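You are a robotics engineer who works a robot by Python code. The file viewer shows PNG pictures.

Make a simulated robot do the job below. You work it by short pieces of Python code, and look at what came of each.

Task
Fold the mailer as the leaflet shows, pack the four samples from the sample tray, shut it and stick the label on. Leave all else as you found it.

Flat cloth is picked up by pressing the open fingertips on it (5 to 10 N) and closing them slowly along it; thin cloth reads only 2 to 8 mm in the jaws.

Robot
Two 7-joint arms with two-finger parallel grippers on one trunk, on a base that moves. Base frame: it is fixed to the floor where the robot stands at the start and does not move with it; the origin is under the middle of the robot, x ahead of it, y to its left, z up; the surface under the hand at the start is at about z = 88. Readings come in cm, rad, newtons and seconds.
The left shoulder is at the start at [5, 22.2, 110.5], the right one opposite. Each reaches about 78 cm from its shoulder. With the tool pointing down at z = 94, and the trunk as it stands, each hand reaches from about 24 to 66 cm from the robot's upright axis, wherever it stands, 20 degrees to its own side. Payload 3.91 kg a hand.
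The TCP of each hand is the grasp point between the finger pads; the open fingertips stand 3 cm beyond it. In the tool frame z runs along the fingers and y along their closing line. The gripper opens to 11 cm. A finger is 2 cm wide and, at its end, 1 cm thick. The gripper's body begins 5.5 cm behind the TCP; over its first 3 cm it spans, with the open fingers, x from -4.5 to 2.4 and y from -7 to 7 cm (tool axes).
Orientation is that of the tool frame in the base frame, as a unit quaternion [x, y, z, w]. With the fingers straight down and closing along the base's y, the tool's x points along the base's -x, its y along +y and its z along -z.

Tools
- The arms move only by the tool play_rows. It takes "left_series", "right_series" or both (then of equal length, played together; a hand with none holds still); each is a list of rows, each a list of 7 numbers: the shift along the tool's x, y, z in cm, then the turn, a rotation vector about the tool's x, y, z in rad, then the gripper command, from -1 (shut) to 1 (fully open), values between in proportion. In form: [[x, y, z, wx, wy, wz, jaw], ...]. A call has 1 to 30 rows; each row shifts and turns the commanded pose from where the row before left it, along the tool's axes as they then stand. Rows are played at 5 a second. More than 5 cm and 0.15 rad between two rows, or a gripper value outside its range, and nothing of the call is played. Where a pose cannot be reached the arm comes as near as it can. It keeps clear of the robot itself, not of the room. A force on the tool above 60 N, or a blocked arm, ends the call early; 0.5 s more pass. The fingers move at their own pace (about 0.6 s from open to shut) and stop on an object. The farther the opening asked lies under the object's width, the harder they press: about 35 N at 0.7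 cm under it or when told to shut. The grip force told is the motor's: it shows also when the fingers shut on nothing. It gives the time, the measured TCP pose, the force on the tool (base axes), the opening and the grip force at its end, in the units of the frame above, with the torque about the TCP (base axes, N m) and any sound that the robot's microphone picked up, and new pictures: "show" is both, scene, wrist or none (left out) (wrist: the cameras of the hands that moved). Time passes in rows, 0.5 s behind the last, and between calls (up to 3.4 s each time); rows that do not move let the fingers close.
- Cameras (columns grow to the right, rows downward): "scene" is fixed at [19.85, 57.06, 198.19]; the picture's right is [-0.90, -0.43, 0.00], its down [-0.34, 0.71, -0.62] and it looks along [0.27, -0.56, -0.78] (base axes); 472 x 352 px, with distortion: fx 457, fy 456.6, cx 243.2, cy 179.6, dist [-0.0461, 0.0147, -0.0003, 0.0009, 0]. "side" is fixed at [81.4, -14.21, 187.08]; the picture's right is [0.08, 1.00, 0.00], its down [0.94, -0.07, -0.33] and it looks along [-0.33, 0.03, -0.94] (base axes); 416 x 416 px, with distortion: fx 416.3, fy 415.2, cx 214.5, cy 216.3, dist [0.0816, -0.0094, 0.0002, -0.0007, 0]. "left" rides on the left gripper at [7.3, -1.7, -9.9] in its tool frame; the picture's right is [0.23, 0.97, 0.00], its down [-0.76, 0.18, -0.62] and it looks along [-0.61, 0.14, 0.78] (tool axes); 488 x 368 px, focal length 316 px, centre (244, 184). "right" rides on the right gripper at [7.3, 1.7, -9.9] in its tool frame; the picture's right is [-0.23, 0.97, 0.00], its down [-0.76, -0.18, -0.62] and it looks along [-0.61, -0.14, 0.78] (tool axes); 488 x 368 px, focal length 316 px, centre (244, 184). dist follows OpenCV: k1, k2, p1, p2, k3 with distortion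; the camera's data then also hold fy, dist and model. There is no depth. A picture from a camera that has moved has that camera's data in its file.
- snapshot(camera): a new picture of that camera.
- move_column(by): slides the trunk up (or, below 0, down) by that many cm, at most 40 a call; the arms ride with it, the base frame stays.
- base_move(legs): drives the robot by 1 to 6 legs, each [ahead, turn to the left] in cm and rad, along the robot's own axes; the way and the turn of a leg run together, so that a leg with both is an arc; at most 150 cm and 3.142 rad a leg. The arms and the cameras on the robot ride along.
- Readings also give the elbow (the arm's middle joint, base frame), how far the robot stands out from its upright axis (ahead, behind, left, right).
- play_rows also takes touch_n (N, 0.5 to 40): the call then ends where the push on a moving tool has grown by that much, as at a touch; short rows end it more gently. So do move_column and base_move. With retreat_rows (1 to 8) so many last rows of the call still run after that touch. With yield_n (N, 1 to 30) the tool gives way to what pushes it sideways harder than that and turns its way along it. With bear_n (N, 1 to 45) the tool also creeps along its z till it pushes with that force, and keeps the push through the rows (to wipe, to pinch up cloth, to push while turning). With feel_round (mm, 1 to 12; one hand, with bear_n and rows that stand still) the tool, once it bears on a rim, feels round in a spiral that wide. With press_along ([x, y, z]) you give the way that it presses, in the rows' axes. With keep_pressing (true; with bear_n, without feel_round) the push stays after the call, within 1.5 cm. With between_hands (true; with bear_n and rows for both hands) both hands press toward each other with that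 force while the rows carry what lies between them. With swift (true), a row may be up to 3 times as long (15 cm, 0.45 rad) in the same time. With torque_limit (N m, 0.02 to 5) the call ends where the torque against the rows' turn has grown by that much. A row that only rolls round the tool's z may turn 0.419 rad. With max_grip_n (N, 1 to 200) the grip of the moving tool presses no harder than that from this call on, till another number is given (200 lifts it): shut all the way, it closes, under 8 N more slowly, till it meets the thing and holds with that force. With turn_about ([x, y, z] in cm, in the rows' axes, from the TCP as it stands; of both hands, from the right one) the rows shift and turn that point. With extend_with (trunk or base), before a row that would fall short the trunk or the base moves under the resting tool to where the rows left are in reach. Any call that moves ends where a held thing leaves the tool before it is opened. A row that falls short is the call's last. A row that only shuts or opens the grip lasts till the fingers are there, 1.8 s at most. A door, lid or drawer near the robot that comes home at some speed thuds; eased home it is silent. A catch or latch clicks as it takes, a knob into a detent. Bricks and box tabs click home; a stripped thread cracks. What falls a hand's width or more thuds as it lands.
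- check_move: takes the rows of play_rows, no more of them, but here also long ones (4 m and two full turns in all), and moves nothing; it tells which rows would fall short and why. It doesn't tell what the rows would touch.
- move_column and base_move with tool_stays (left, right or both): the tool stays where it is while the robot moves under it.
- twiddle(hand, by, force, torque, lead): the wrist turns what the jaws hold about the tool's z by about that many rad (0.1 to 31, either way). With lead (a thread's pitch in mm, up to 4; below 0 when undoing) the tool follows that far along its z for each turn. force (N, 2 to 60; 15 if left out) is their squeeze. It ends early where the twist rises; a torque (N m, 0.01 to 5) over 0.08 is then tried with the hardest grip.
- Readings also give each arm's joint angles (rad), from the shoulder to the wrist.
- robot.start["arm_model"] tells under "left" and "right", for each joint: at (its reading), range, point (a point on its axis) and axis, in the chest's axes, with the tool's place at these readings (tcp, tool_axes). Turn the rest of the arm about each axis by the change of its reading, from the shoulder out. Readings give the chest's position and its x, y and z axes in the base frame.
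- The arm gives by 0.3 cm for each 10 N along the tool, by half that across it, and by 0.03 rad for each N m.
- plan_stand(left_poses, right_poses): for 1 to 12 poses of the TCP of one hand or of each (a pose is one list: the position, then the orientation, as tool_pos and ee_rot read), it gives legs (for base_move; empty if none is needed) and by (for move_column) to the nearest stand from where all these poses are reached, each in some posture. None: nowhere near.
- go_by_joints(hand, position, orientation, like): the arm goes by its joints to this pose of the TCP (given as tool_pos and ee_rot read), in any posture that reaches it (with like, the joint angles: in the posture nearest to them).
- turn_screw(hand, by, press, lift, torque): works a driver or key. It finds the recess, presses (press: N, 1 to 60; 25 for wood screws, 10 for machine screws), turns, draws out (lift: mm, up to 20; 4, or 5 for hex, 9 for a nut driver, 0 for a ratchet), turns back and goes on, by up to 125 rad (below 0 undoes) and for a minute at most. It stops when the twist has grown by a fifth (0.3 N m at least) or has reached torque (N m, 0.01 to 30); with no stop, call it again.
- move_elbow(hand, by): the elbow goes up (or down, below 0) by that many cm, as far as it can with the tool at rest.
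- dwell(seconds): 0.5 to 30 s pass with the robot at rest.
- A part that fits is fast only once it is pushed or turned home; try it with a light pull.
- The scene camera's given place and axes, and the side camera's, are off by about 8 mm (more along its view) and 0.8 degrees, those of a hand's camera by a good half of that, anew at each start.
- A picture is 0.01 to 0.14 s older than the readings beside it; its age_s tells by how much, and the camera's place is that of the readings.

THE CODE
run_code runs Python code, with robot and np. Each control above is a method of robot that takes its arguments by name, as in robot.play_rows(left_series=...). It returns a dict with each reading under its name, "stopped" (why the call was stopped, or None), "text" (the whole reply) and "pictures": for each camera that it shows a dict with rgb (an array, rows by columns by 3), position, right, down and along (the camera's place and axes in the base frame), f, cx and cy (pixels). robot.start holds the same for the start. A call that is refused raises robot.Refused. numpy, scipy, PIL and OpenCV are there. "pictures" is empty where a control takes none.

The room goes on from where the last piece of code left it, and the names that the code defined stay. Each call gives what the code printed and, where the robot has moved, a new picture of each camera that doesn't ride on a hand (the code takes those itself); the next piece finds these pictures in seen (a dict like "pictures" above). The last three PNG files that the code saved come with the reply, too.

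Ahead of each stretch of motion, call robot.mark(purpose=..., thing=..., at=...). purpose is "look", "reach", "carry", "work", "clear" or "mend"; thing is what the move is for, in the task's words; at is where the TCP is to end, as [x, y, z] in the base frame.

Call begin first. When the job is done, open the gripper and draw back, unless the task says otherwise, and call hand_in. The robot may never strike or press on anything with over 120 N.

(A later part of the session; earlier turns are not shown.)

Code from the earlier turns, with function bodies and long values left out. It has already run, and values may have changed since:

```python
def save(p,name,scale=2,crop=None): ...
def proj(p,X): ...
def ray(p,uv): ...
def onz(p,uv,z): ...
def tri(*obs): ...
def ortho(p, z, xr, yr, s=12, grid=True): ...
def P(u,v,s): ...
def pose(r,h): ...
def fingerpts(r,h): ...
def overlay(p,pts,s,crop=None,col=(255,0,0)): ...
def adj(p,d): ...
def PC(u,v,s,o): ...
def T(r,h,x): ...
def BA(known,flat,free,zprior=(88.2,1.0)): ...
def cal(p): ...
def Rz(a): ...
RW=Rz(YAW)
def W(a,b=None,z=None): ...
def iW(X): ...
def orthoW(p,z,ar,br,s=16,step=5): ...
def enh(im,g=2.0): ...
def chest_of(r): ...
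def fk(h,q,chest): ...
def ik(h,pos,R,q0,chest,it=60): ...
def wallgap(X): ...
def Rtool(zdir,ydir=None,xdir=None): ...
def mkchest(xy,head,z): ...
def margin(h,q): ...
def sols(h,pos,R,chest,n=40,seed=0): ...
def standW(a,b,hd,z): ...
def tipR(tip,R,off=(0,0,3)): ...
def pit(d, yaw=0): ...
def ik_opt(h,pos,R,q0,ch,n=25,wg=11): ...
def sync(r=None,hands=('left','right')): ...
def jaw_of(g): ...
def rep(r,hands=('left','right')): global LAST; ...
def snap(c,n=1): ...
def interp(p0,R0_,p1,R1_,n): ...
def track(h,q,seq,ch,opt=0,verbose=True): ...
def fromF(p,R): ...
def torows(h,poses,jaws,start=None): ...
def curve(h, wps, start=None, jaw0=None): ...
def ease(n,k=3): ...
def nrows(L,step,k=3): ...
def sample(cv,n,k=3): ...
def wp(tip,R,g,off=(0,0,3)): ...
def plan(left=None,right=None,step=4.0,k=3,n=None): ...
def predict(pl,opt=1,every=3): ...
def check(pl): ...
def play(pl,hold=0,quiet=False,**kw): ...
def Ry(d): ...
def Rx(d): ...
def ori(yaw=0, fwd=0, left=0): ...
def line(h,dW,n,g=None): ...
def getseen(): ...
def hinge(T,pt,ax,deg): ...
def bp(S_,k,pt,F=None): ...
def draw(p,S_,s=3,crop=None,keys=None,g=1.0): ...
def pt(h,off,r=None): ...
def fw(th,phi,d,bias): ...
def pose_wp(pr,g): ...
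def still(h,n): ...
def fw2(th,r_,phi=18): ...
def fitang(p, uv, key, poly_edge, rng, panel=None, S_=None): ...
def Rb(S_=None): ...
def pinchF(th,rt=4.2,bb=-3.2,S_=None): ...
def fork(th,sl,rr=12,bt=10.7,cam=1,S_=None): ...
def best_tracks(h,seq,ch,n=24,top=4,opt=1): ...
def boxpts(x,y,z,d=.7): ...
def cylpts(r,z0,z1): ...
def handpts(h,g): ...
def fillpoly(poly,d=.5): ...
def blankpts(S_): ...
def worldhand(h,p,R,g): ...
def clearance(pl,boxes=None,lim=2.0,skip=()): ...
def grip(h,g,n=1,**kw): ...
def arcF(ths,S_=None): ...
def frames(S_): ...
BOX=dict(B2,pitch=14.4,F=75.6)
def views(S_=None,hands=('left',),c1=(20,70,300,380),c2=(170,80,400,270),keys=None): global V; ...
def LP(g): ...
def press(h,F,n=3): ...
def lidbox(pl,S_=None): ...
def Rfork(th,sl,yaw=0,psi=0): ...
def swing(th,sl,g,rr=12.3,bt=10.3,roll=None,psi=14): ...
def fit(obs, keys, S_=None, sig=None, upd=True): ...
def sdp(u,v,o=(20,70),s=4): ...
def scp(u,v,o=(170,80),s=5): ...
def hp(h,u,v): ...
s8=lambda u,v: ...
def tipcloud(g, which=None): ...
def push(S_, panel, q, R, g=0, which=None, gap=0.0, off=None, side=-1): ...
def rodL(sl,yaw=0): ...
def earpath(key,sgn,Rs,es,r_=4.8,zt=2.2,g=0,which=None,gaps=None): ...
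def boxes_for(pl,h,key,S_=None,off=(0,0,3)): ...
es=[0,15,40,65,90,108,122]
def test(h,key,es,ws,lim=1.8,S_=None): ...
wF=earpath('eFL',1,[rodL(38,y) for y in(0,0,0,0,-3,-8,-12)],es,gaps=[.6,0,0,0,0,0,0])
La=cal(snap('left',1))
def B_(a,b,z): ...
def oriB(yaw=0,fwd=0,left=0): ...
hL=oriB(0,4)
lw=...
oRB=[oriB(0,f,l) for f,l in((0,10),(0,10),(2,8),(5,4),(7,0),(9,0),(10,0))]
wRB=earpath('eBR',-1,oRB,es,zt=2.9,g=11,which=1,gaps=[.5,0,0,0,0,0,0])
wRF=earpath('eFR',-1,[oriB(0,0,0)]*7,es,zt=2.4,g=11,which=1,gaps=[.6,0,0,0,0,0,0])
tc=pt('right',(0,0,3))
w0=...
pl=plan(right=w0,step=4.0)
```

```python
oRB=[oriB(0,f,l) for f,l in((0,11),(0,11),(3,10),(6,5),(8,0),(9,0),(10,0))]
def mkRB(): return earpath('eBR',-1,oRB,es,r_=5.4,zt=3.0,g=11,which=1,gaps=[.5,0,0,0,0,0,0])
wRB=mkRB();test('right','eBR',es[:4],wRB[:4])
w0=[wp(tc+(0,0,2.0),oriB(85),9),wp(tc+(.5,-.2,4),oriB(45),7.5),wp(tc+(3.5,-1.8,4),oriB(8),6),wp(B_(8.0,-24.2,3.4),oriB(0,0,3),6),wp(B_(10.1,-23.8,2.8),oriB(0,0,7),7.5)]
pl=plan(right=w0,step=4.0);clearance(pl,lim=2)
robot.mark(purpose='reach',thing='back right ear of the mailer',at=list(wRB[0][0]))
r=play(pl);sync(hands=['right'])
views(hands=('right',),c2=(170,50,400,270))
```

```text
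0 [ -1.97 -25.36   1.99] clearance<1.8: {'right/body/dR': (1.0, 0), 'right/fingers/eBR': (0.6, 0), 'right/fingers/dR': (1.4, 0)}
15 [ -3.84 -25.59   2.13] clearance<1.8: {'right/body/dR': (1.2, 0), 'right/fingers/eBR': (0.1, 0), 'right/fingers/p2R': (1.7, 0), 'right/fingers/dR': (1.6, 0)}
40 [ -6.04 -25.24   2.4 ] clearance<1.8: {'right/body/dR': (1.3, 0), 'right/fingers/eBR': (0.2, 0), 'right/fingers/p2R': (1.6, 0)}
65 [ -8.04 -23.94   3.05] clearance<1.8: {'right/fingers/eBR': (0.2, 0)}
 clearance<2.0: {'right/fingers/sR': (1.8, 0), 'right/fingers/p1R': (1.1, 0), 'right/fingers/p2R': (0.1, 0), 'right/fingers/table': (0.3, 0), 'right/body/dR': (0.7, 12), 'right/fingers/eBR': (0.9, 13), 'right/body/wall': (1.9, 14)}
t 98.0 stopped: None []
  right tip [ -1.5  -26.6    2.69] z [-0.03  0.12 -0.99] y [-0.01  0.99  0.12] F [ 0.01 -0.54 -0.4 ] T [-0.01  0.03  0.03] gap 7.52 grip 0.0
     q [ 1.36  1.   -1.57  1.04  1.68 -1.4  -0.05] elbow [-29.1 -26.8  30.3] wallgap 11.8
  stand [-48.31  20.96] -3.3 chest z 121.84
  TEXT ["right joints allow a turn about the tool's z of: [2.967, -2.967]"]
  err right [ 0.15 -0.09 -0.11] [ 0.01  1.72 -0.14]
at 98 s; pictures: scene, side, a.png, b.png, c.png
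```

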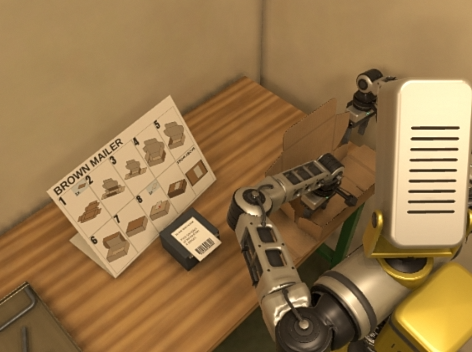

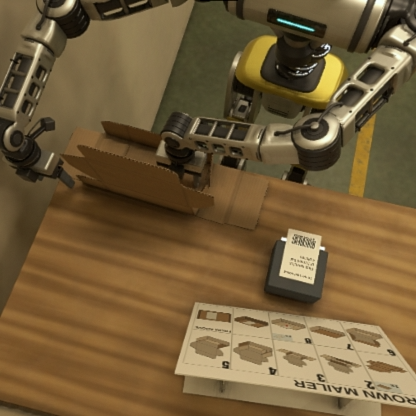

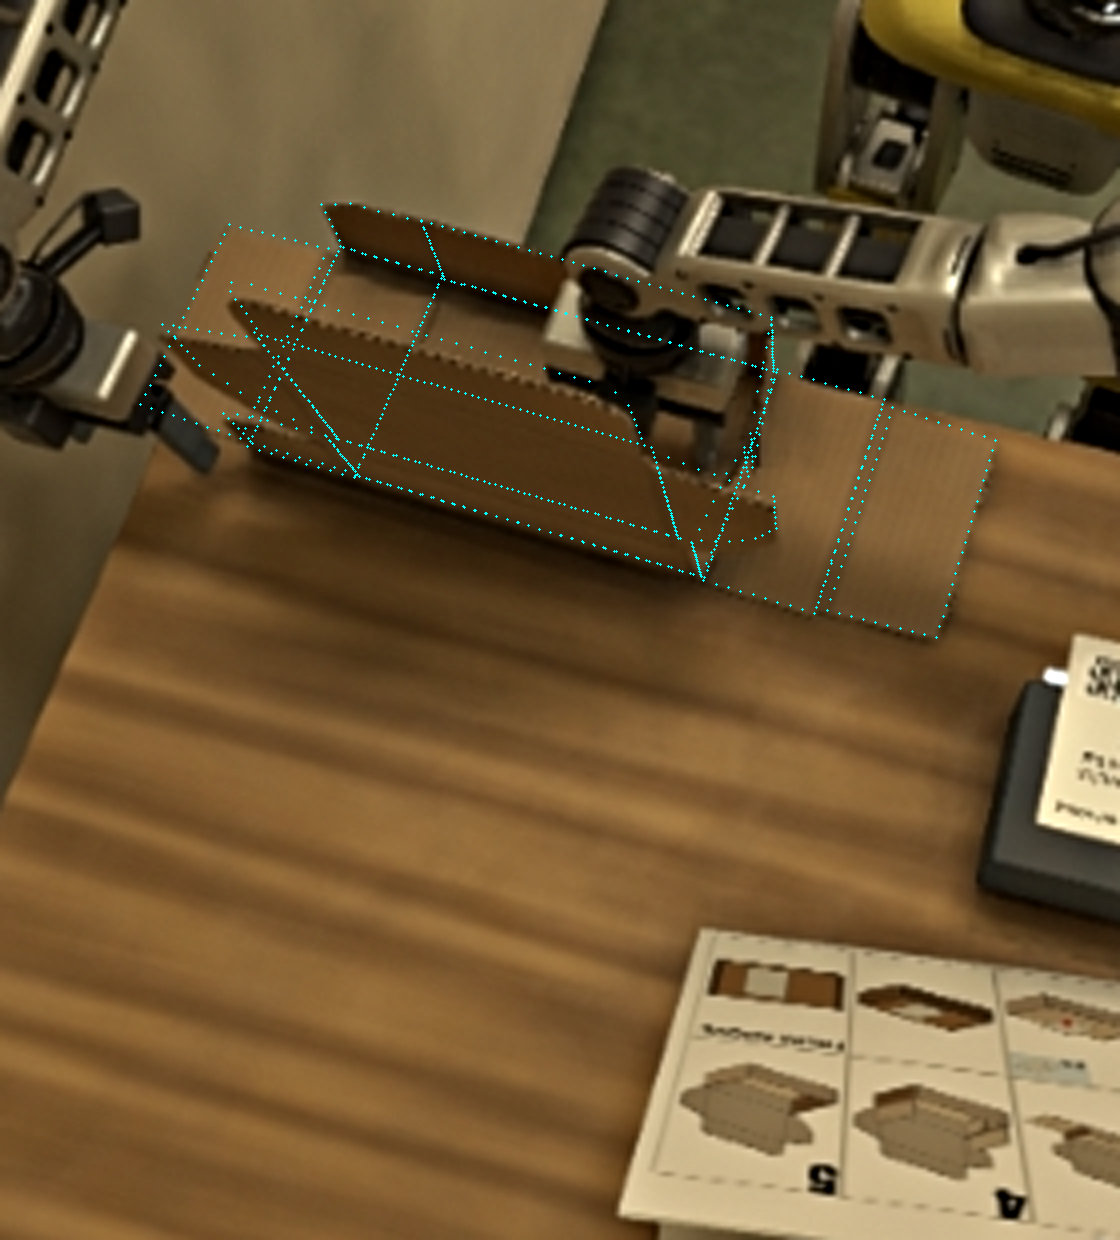

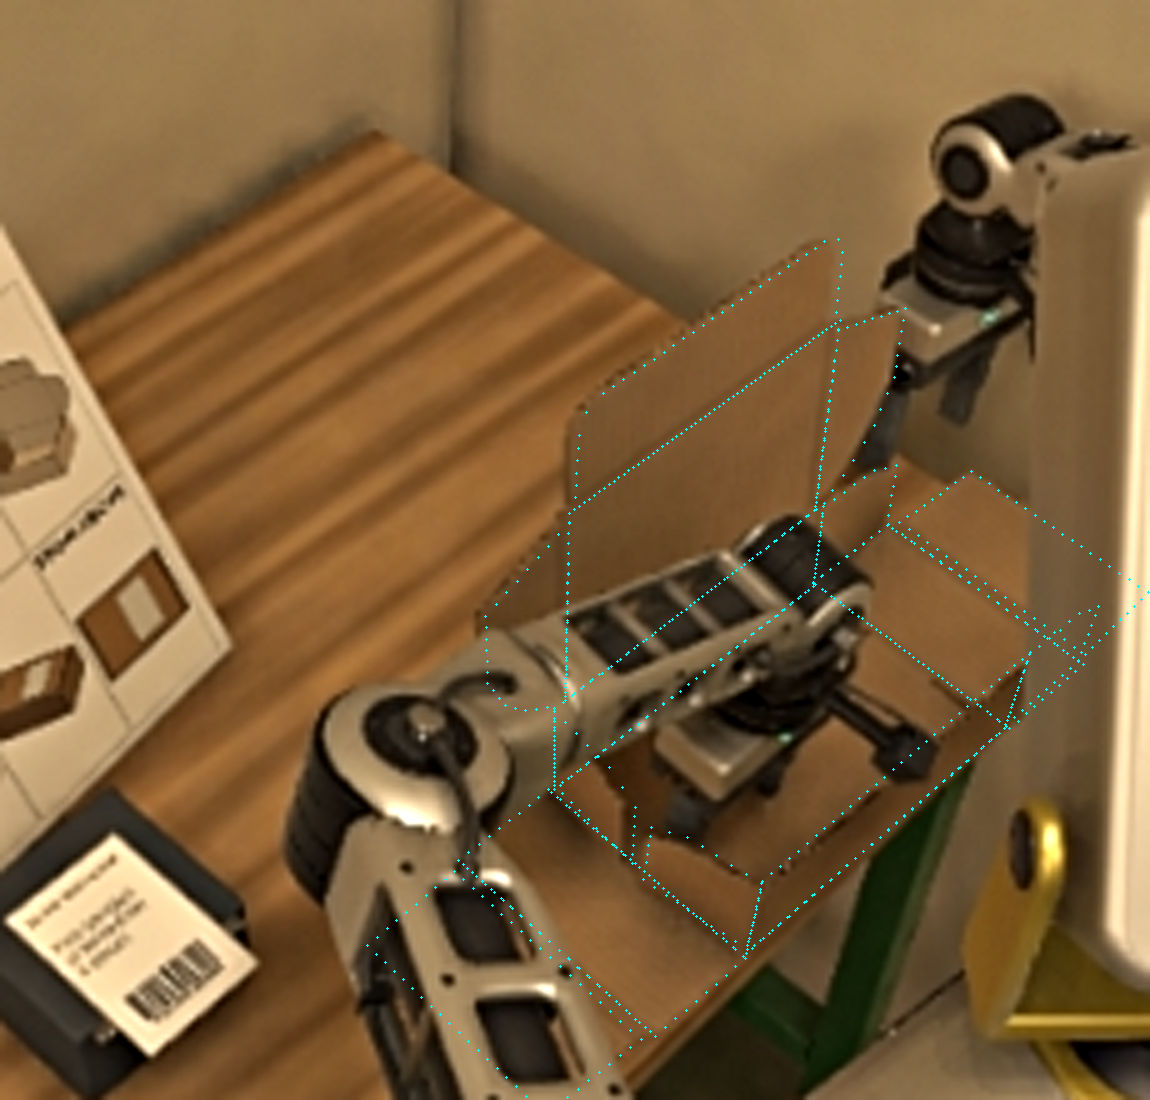

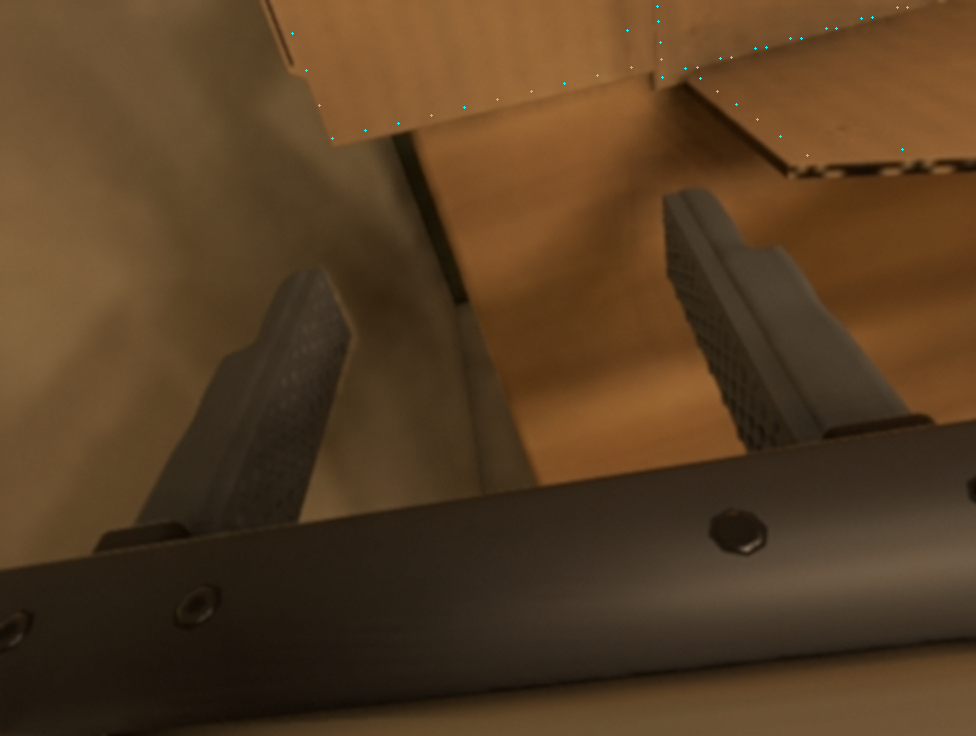

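```python
BOX.update(a=-11.95,b=-2.9,yaw=1.0,B=85.3)
wRB=mkRB()
pl=plan(right=wRB,step=2.0,k=2);predict(pl)
robot.mark(purpose='work',thing='back right ear of the mailer (fold in)',at=list(wRB[-1][0]))
r=play(pl,hold=1)
Ra=cal(snap('right',1));save(draw(Ra,dict(BOX,eBR=122),2),'a.png',1)
BOX['eBR']=83
wRF=earpath('eFR',-1,[oriB(0,0,0)]*7,es,r_=5.0,zt=2.4,g=11,which=1,gaps=[.6,0,0,0,0,0,0])
IF=(0,5.8,3)
w1=[wp(B_(1.8,-13.3,3.8),oriB(0,7),11,IF),wp(B_(-2.5,-16.5,7.2),oriB(0,2),11,IF),wp(B_(-7.8,-17.3,8.2),oriB(0,0),11,IF),wp(B_(-9.6,-17,6.3),oriB(),11,IF),wRF[0]]
pl=plan(right=w1,step=3.0,k=2);predict(pl);clearance(pl,lim=1.5)
```

```text
pred right 10 rows [ 1.13  1.35 -1.36  1.92  1.32 -1.24  0.52] e 0.000 margin 0.59 wallgap 8 elbow [-39. -31.  31.] wrist [-13. -19.  25.]
t 100.5 stopped: None []
  right tip [ -9.31 -18.48   3.51] z [ 0.17  0.   -0.99] y [-0.01  1.   -0.  ] F [ 0.08 -1.48  1.  ] T [ 0.06 -0.02  0.01] gap 10.99 grip 0.0
     q [ 1.28  1.35 -1.54  1.92  1.34 -1.21  0.53] elbow [-38.3 -31.2  31.3] wallgap 8.0
  stand [-48.31  20.96] -3.3 chest z 121.84
  TEXT ["right joints allow a turn about the tool's z of: [2.443, -3.491]"]
  err right [-0.13 -0.02 -0.16] [-0.1   0.28 -0.05]
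 pred right 9 rows [ 0.86  1.68 -1.24  2.    1.47 -1.2   0.28] e 0.000 margin 0.48 wallgap 8 elbow [-47. -31.  35.] wrist [-21. -25.  25.]
 clearance<1.5: {'right/fingers/eBR': (0.1, 1), 'right/fingers/eFR': (0.7, 8)}
at 100 s; pictures: scene, side, a.png
```

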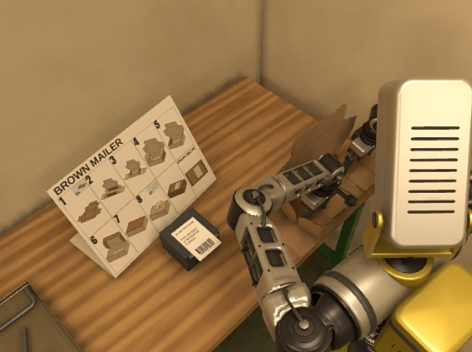

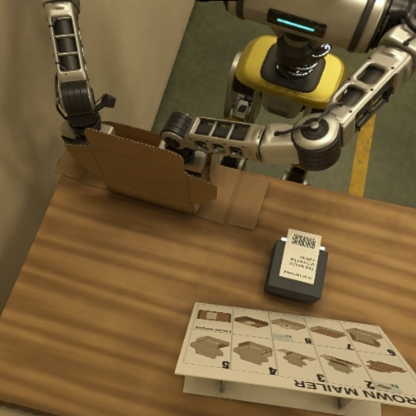

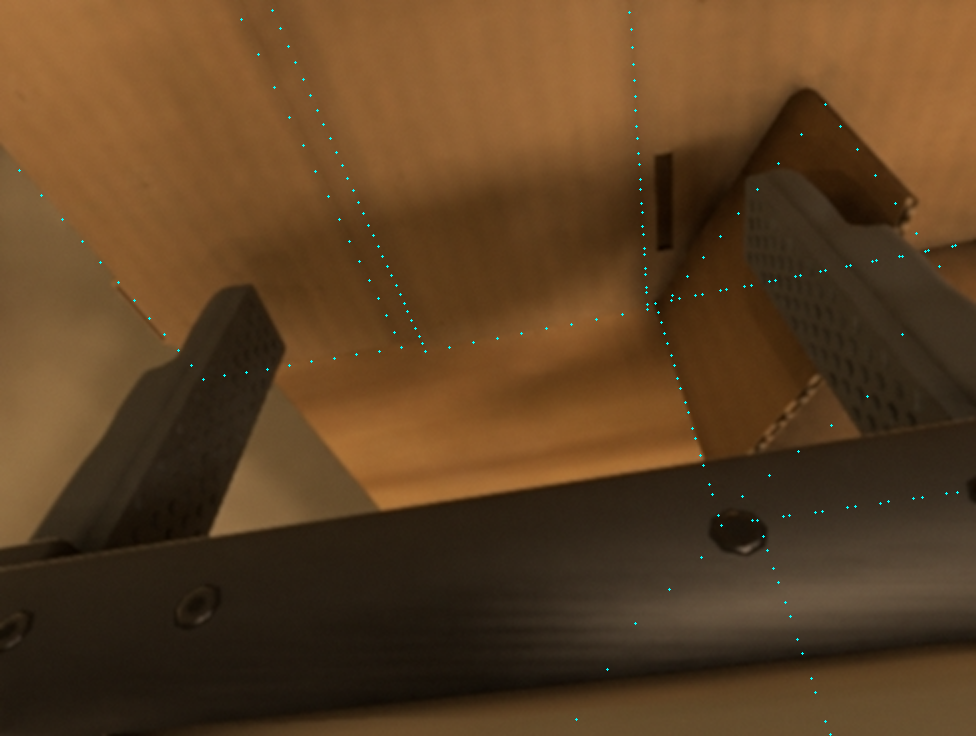

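```python
robot.mark(purpose='work',thing='front right ear of the mailer (fold in)',at=list(wRF[-1][0]))
pa=plan(right=w1,step=3.0,k=2);st_=pa['right'][0][-1]
pb={'right':sample(curve('right',wRF[1:],start=st_,jaw0=1),9,2)}
pl={'right':(pa['right'][0]+pb['right'][0],list(pa['right'][1])+list(pb['right'][1]))}
r=play(pl,hold=1)
BOX['eFR']=122
views(hands=('right',),c2=(170,50,400,270))
```

```text
t 105.0 stopped: None []
  right tip [-14.04 -19.14   2.45] z [-0.  0. -1.] y [-0.02  1.    0.  ] F [-0.1  -1.56  0.2 ] T [ 0.04 -0.   -0.02] gap 10.99 grip 0.1
     q [ 1.21  1.39 -1.49  1.93  1.41 -1.34  0.48] elbow [-39.4 -31.1  31.6] wallgap 8.1
  stand [-48.31  20.96] -3.3 chest z 121.84
  TEXT ["right joints allow a turn about the tool's z of: [2.443, -3.491]"]
  err right [-0.07  0.07 -0.15] [0.09 0.14 0.07]
at 105 s; pictures: scene, side, a.png, b.png, c.png
```

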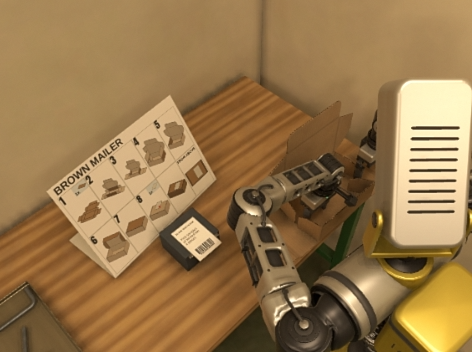

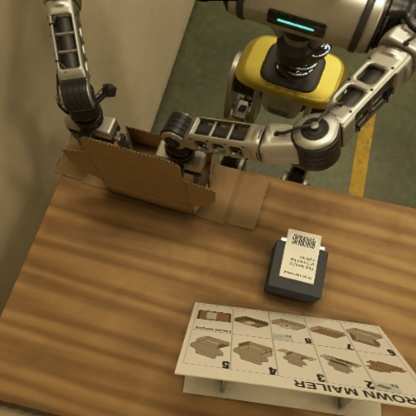

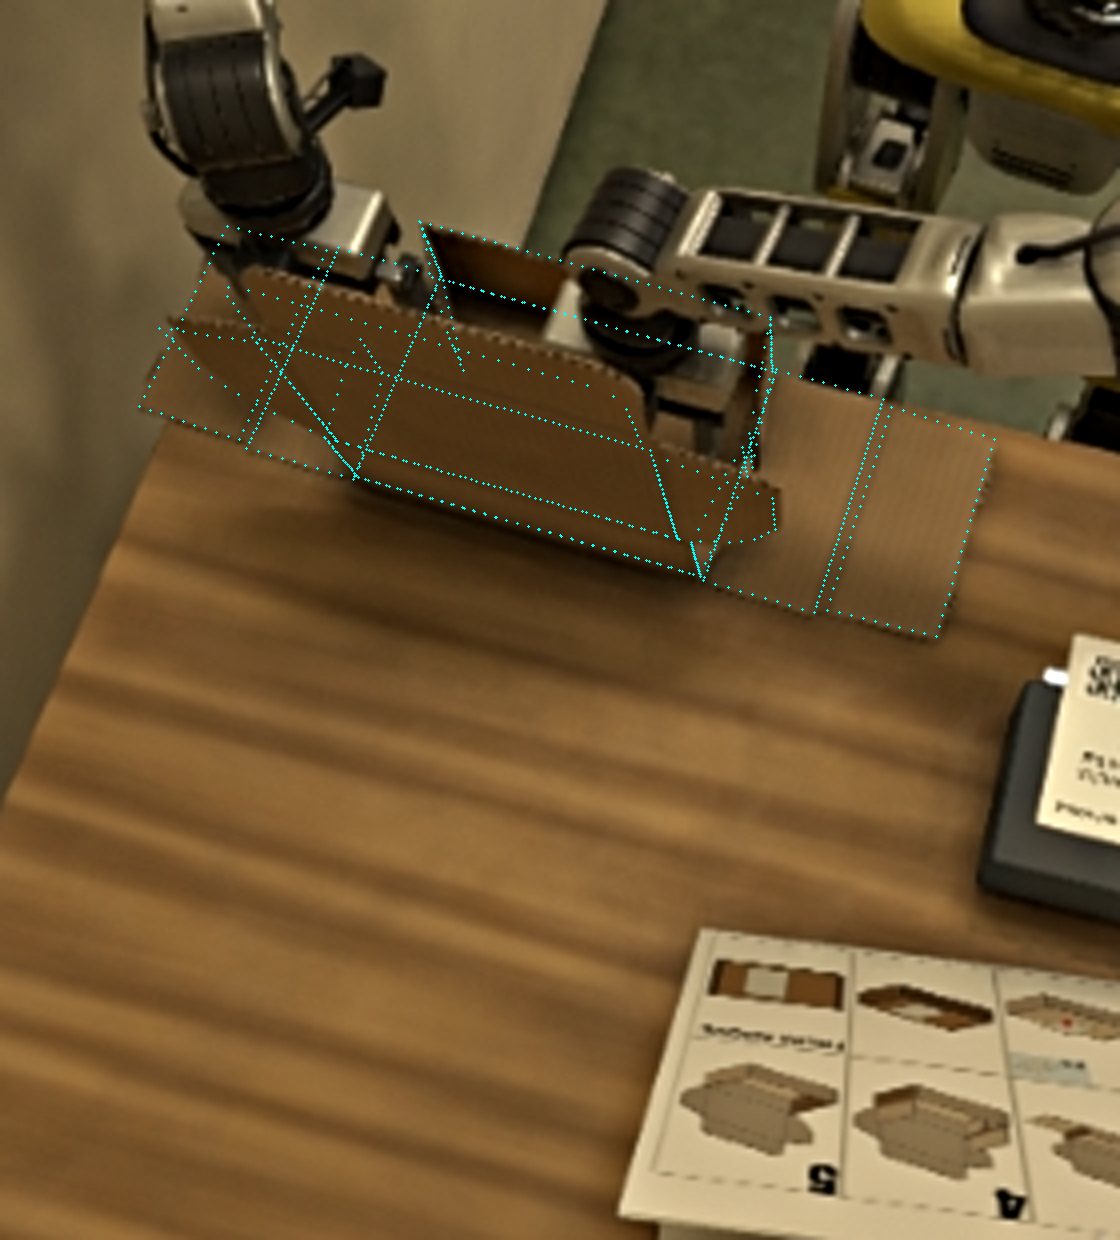

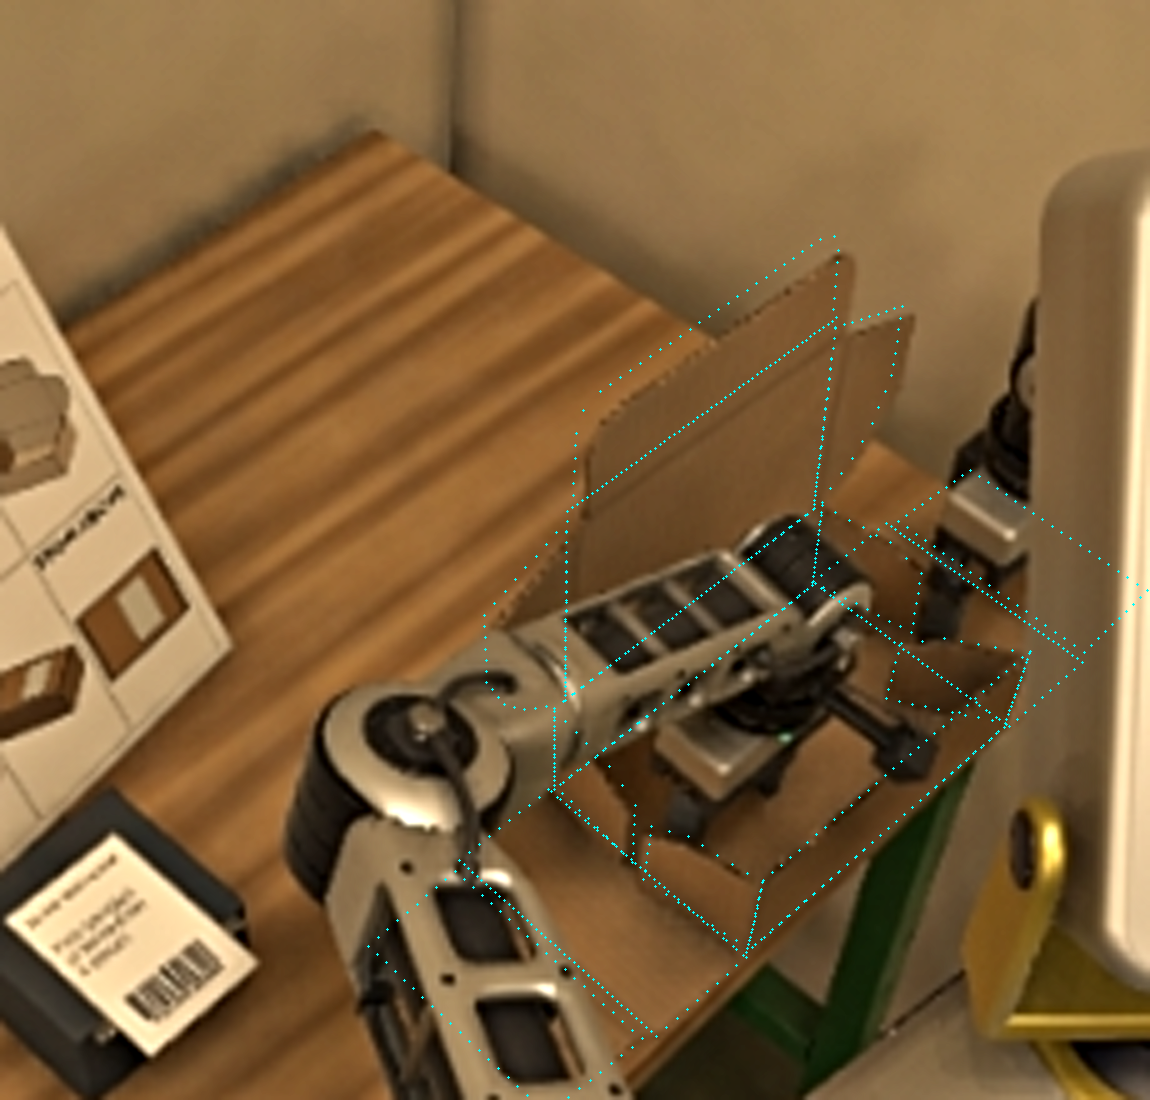

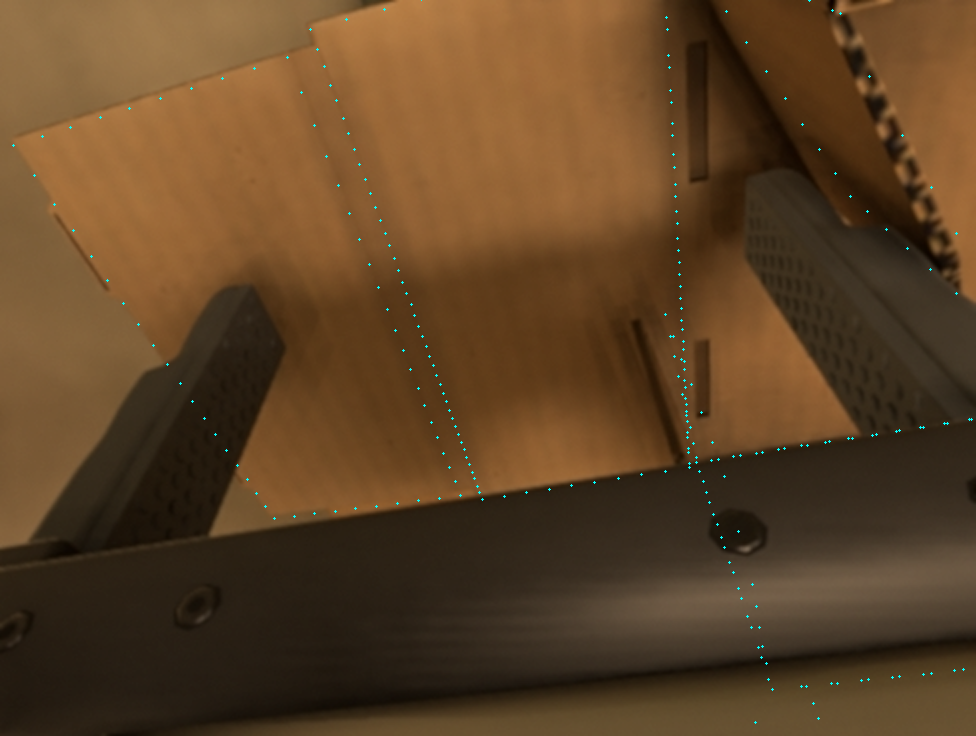

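```python
fit([(*hp('right',14,134),'p2R',(-7.05,-26.8)),(*hp('right',275,517),'p2R',(7.05,-26.8)),(*hp('right',698,181),'base',(-2.45,-11.2)),(*hp('right',702,341),'base',(2.45,-11.2)),(*hp('right',697,42),'base',(-5.55,-11.2)),(*sdp(937,636),'p2L',(7.05,26.8))],['a','b','yaw'])
BOX.update(B=88,eBR=76,eFR=76)
def side_state(n,al,be,S_=None):
    S2=dict(S_ or BOX);S2['s'+n]=al;S2['p1'+n]=be/2;S2['p2'+n]=be/2
    for e in('eF','eB'): S2[e+n]=max(S2[e+n],min(90,S2[e+n]+(al-15)*.25))
    return S2
def sidepush(n,al,be,rho,a_,R,g,gap=0):
    s=1 if n=='L' else -1
    return push(side_state(n,al,be),'p2'+n,(a_,s*(19.8+rho)),R,g,(None if g==0 else -s),gap)
PA=[(0,0,6.5,-5.3,55,-8,0,0,.5),(10,0,6.2,-5.3,55,-8,0,0,0),(25,0,5.6,-5.0,52,-7,0,0,0),(45,0,5.0,-4.5,45,-5,0,0,0),(65,0,4.6,-3.6,33,-2,0,0,0),(80,0,4.5,-2.6,20,0,3,2.5,0),(90,6,4.5,-1.8,10,0,7,5.5,0)]
def mkA(n,PA): 
    s=1 if n=='L' else -1
    return [sidepush(n,al,be,rho,a_,oriB(-s*yw,f,-s*l),g,gap) for al,be,rho,a_,f,yw,l,g,gap in PA]
wA=mkA('R',PA)
test('right',None,[side_state('R',x[0],x[1]) for x in PA] and [{k:v for k,v in side_state('R',x[0],x[1]).items() if k in('sR','p1R','p2R')} for x in PA],wA,lim=2.2)
w1=[wp(B_(-2.6,-14.2,3.2),oriB(0,5),11,IF),wp(B_(-6.5,-22,4.2),oriB(-3,25),4),wp(B_(-9.5,-25.8,2.2),oriB(-8,45),0),(wA[0][0]+RW@np.array([-3.2,.3,1.2]),wA[0][1],-1),wA[0]]
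pl=plan(right=w1,step=3.6);check(pl);clearance(pl,lim=2.2)
```

```text
fit {'a': -11.99, 'b': -2.9, 'yaw': 0.83} res [-1.8  2.7 -1.4 -0.3  1.1 -0.3  0.7 -0.6  0.2  0.5 -0.4  0.2]
{'sR': 0, 'p1R': 0.0, 'p2R': 0.0} [-16.91 -29.27  -3.14] clearance<2.2: {'right/body/wall': (1.6, 0), 'right/fingers/p2R': (0.4, 0)}
{'sR': 10, 'p1R': 0.0, 'p2R': 0.0} [-16.91 -29.29  -0.33] clearance<2.2: {'right/body/wall': (1.6, 0), 'right/fingers/p2R': (0.2, 0)}
{'sR': 25, 'p1R': 0.0, 'p2R': 0.0} [-16.62 -28.49   3.01] clearance<2.2: {'right/fingers/p2R': (0.1, 0)}
{'sR': 45, 'p1R': 0.0, 'p2R': 0.0} [-16.14 -26.81   6.59] clearance<2.2: {'right/fingers/p2R': (0.2, 0)}
{'sR': 65, 'p1R': 0.0, 'p2R': 0.0} [-15.3  -22.83  10.39] clearance<2.2: {'right/fingers/p2R': (0.1, 0)}
{'sR': 80, 'p1R': 0.0, 'p2R': 0.0} [-14.31 -20.1   12.19] clearance<2.2: {'right/fingers/p2R': (0.1, 0)}
{'sR': 90, 'p1R': 3.0, 'p2R': 3.0} [-13.51 -17.88  12.42] clearance<2.2: {'right/fingers/p2R': (0.1, 0)}
 pred right 12 rows [ 1.55  1.82 -2.5   1.85  1.59  0.3  -0.15] e 0.000 margin 0.04 wallgap 8 elbow [-52. -30.  32.] wrist [-35. -30.   9.]
every row is in reach
 clearance<2.2: {'right/fingers/eFR': (0.2, 1), 'right/body/wall': (1.6, 11), 'right/fingers/p2R': (0.4, 11)}
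at 105 s; pictures: scene, side
```

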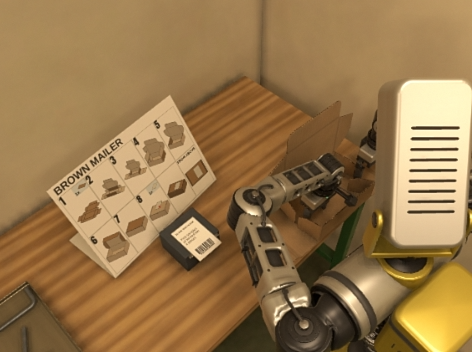

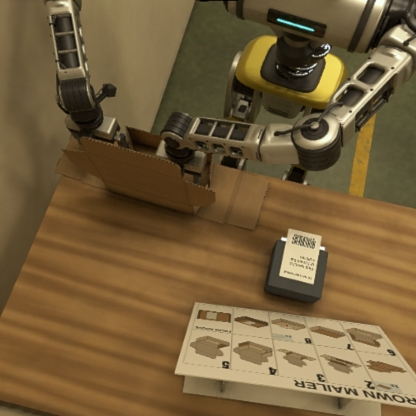

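```python
PA=[(0,0,6.4,-5.5,45,0,-9,0,.5),(10,0,6.1,-5.5,45,0,-9,0,0),(25,0,5.5,-5.2,44,0,-7,0,0),(45,0,4.8,-4.6,40,0,-3,0,0),(65,0,4.5,-3.6,30,0,0,0,0),(80,0,4.5,-2.6,19,0,3,2.5,0),(90,6,4.5,-1.8,10,0,7,5.5,0)]
def sst(n,PA): return [{k:v for k,v in side_state(n,x[0],x[1]).items() if k in('s'+n,'p1'+n,'p2'+n,'eF'+n,'eB'+n)} for x in PA]
wA=mkA('R',PA)
test('right',None,sst('R',PA),wA,lim=2.5)
w1=[wp(B_(-2.6,-14.4,3.2),oriB(0,5),11,IF),wp(B_(-6.5,-22,4.2),oriB(0,22,-3),4),wp(B_(-9.3,-25.6,2.0),oriB(0,38,-8),0),(wA[0][0]+RW@np.array([-2.6,.3,1.6]),wA[0][1],-1),wA[0]]
pl=plan(right=w1,step=3.6);check(pl);clearance(pl,lim=2.5)
pl2=plan(right=w1+wA[1:],step=4);check(pl2)
print([iW(onz(V0,P(u,v,2),88.05)) for V0,u,v in ((Ra,275,395),(Ra,380,510))])
```

```text
{'eFR': 76, 'eBR': 76, 'sR': 0, 'p1R': 0.0, 'p2R': 0.0} [-17.11 -29.18  -3.32] clearance<2.5: {'right/fingers/p2R': (0.2, 0)}
{'eFR': 76, 'eBR': 76, 'sR': 10, 'p1R': 0.0, 'p2R': 0.0} [-17.11 -29.21  -0.38] clearance<2.5: {'right/fingers/p2R': (0.2, 0)}
{'eFR': 78.5, 'eBR': 78.5, 'sR': 25, 'p1R': 0.0, 'p2R': 0.0} [-16.82 -28.67   2.39] clearance<2.5: {'right/fingers/p2R': (0.1, 0), 'right/fingers/table': (2.0, 0)}
{'eFR': 83.5, 'eBR': 83.5, 'sR': 45, 'p1R': 0.0, 'p2R': 0.0} [-16.24 -27.15   5.97] clearance<2.5: {'right/fingers/p2R': (0.2, 0)}
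{'eFR': 88.5, 'eBR': 88.5, 'sR': 65, 'p1R': 0.0, 'p2R': 0.0} [-15.3  -22.81  10.29] clearance<2.5: {'right/fingers/p2R': (0.1, 0)}
{'eFR': 90, 'eBR': 90, 'sR': 80, 'p1R': 0.0, 'p2R': 0.0} [-14.31 -20.1   12.19] clearance<2.5: {'right/fingers/p2R': (0.1, 0)}
{'eFR': 90, 'eBR': 90, 'sR': 90, 'p1R': 3.0, 'p2R': 3.0} [-13.51 -17.88  12.42] clearance<2.5: {'right/fingers/p2R': (0.1, 0)}
 pred right 11 rows [ 1.55  1.82 -2.41  2.01 -0.24 -0.37  1.56] e 0.000 margin 0.15 wallgap 8 elbow [-52. -30.  33.] wrist [-33. -26.  12.]
every row is in reach
 clearance<2.5: {'right/fingers/eBR': (2.3, 0), 'right/fingers/eFR': (0.2, 1), 'right/fingers/p2R': (0.2, 10)}
 pred right 17 rows [ 0.3   1.52 -0.27  2.07  1.58 -1.41  0.42] e 0.000 margin 0.16 wallgap 8 elbow [-44. -31.  33.] wrist [-17. -21.  34.]
every row is in reach
[array([ -2.82, -27.77,   0.05]), array([  5.94, -26.9 ,   0.05])]
at 105 s; pictures: scene, side
```

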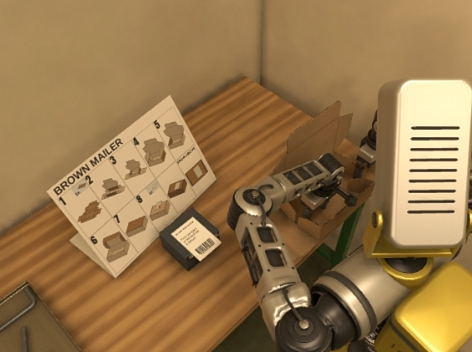

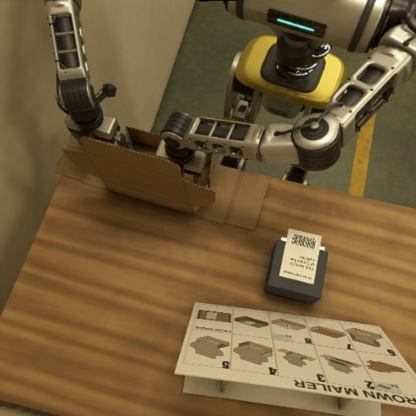

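```python
PA=[(0,0,4.6,-7.0,47,0,-4,0,.45),(8,0,4.6,-7.0,47,0,-4,0,0),(25,0,4.5,-6.9,47,0,-3,0,0),(45,0,4.4,-6.5,44,0,-2,0,0),(65,0,4.4,-5.4,33,0,0,0,0),(80,0,4.5,-3.6,20,0,3,2.5,0),(90,6,4.5,-2.2,10,0,7,5.5,0)]
wA=mkA('R',PA)
test('right',None,sst('R',PA),wA,lim=1.5)
w1=[wp(B_(-2.6,-14.4,3.2),oriB(0,5),11,IF),wp(B_(-6.5,-21,4.2),oriB(0,22,-2),4),wp(B_(-9.6,-24,2.0),oriB(0,40,-4),0),(wA[0][0]+RW@np.array([-2.0,0,1.0]),wA[0][1],-1),wA[0]]
pl=plan(right=w1,step=3.4);check(pl);clearance(pl,lim=1.5)
print([iW(p+R@[-1,0,3]).round(2) for p,R in pl['right'][0][-4:]])
robot.mark(purpose='reach',thing='right side wall of the mailer',at=list(wA[0][0]))
r=play(pl);print(pt('right',(-1,0,3)))
views(hands=('right',),c2=(170,50,400,270))
```

```text
{'eFR': 76, 'eBR': 76, 'sR': 0, 'p1R': 0.0, 'p2R': 0.0} [-18.64 -27.4   -1.88] clearance<1.5: {'right/fingers/p2R': (0.5, 0)}
{'eFR': 76, 'eBR': 76, 'sR': 8, 'p1R': 0.0, 'p2R': 0.0} [-18.63 -27.53   0.2 ] clearance<1.5: {'right/fingers/p2R': (0.2, 0)}
{'eFR': 78.5, 'eBR': 78.5, 'sR': 25, 'p1R': 0.0, 'p2R': 0.0} [-18.54 -26.97   3.71] clearance<1.5: {'right/fingers/p2R': (0.1, 0)}
{'eFR': 83.5, 'eBR': 83.5, 'sR': 45, 'p1R': 0.0, 'p2R': 0.0} [-18.17 -25.28   7.3 ] clearance<1.5: {'right/fingers/p2R': (0.2, 0)}
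{'eFR': 88.5, 'eBR': 88.5, 'sR': 65, 'p1R': 0.0, 'p2R': 0.0} [-17.1  -22.61  10.28] clearance<1.5: {'right/fingers/p2R': (0.1, 0)}
{'eFR': 90, 'eBR': 90, 'sR': 80, 'p1R': 0.0, 'p2R': 0.0} [-15.31 -20.11  12.19] clearance<1.5: {'right/fingers/p2R': (0.1, 0)}
{'eFR': 90, 'eBR': 90, 'sR': 90, 'p1R': 3.0, 'p2R': 3.0} [-13.91 -17.88  12.42] clearance<1.5: {'right/fingers/p2R': (0.1, 0)}
 pred right 11 rows [ 1.62  1.96 -2.42  2.06 -0.08 -0.23  1.31] e 0.000 margin 0.14 wallgap 8 elbow [-56. -29.  32.] wrist [-35. -26.  13.]
every row is in reach
 clearance<1.5: {'right/fingers/eFR': (0.1, 1), 'right/fingers/p2R': (0.5, 10)}
[array([-20.44, -27.09,   2.41]), array([-20.05, -27.38,   0.12]), array([-18.83, -27.39,  -0.89]), array([-17.95, -27.39,  -1.15])]
t 107.7 stopped: None []
  right tip [-18.59 -27.35  -2.06] z [ 0.73 -0.06 -0.68] y [ 0.04  1.   -0.05] F [-0.26  0.11  0.5 ] T [-0.01 -0.   -0.02] gap 5.52 grip 0.1
     q [ 1.81  2.05 -2.54  2.04  0.28 -0.24  0.86] elbow [-57.9 -27.9  29.8] wallgap 12.5
  stand [-48.31  20.96] -3.3 chest z 122.34
  TEXT ["right joints allow a turn about the tool's z of: [2.793, -5.411]"]
  err right [ 0.05  0.06 -0.18] [-0.23 -0.03  0.01]
[-17.91 -27.33  -1.33]
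at 109 s; pictures: scene, side, a.png, b.png, c.png
```

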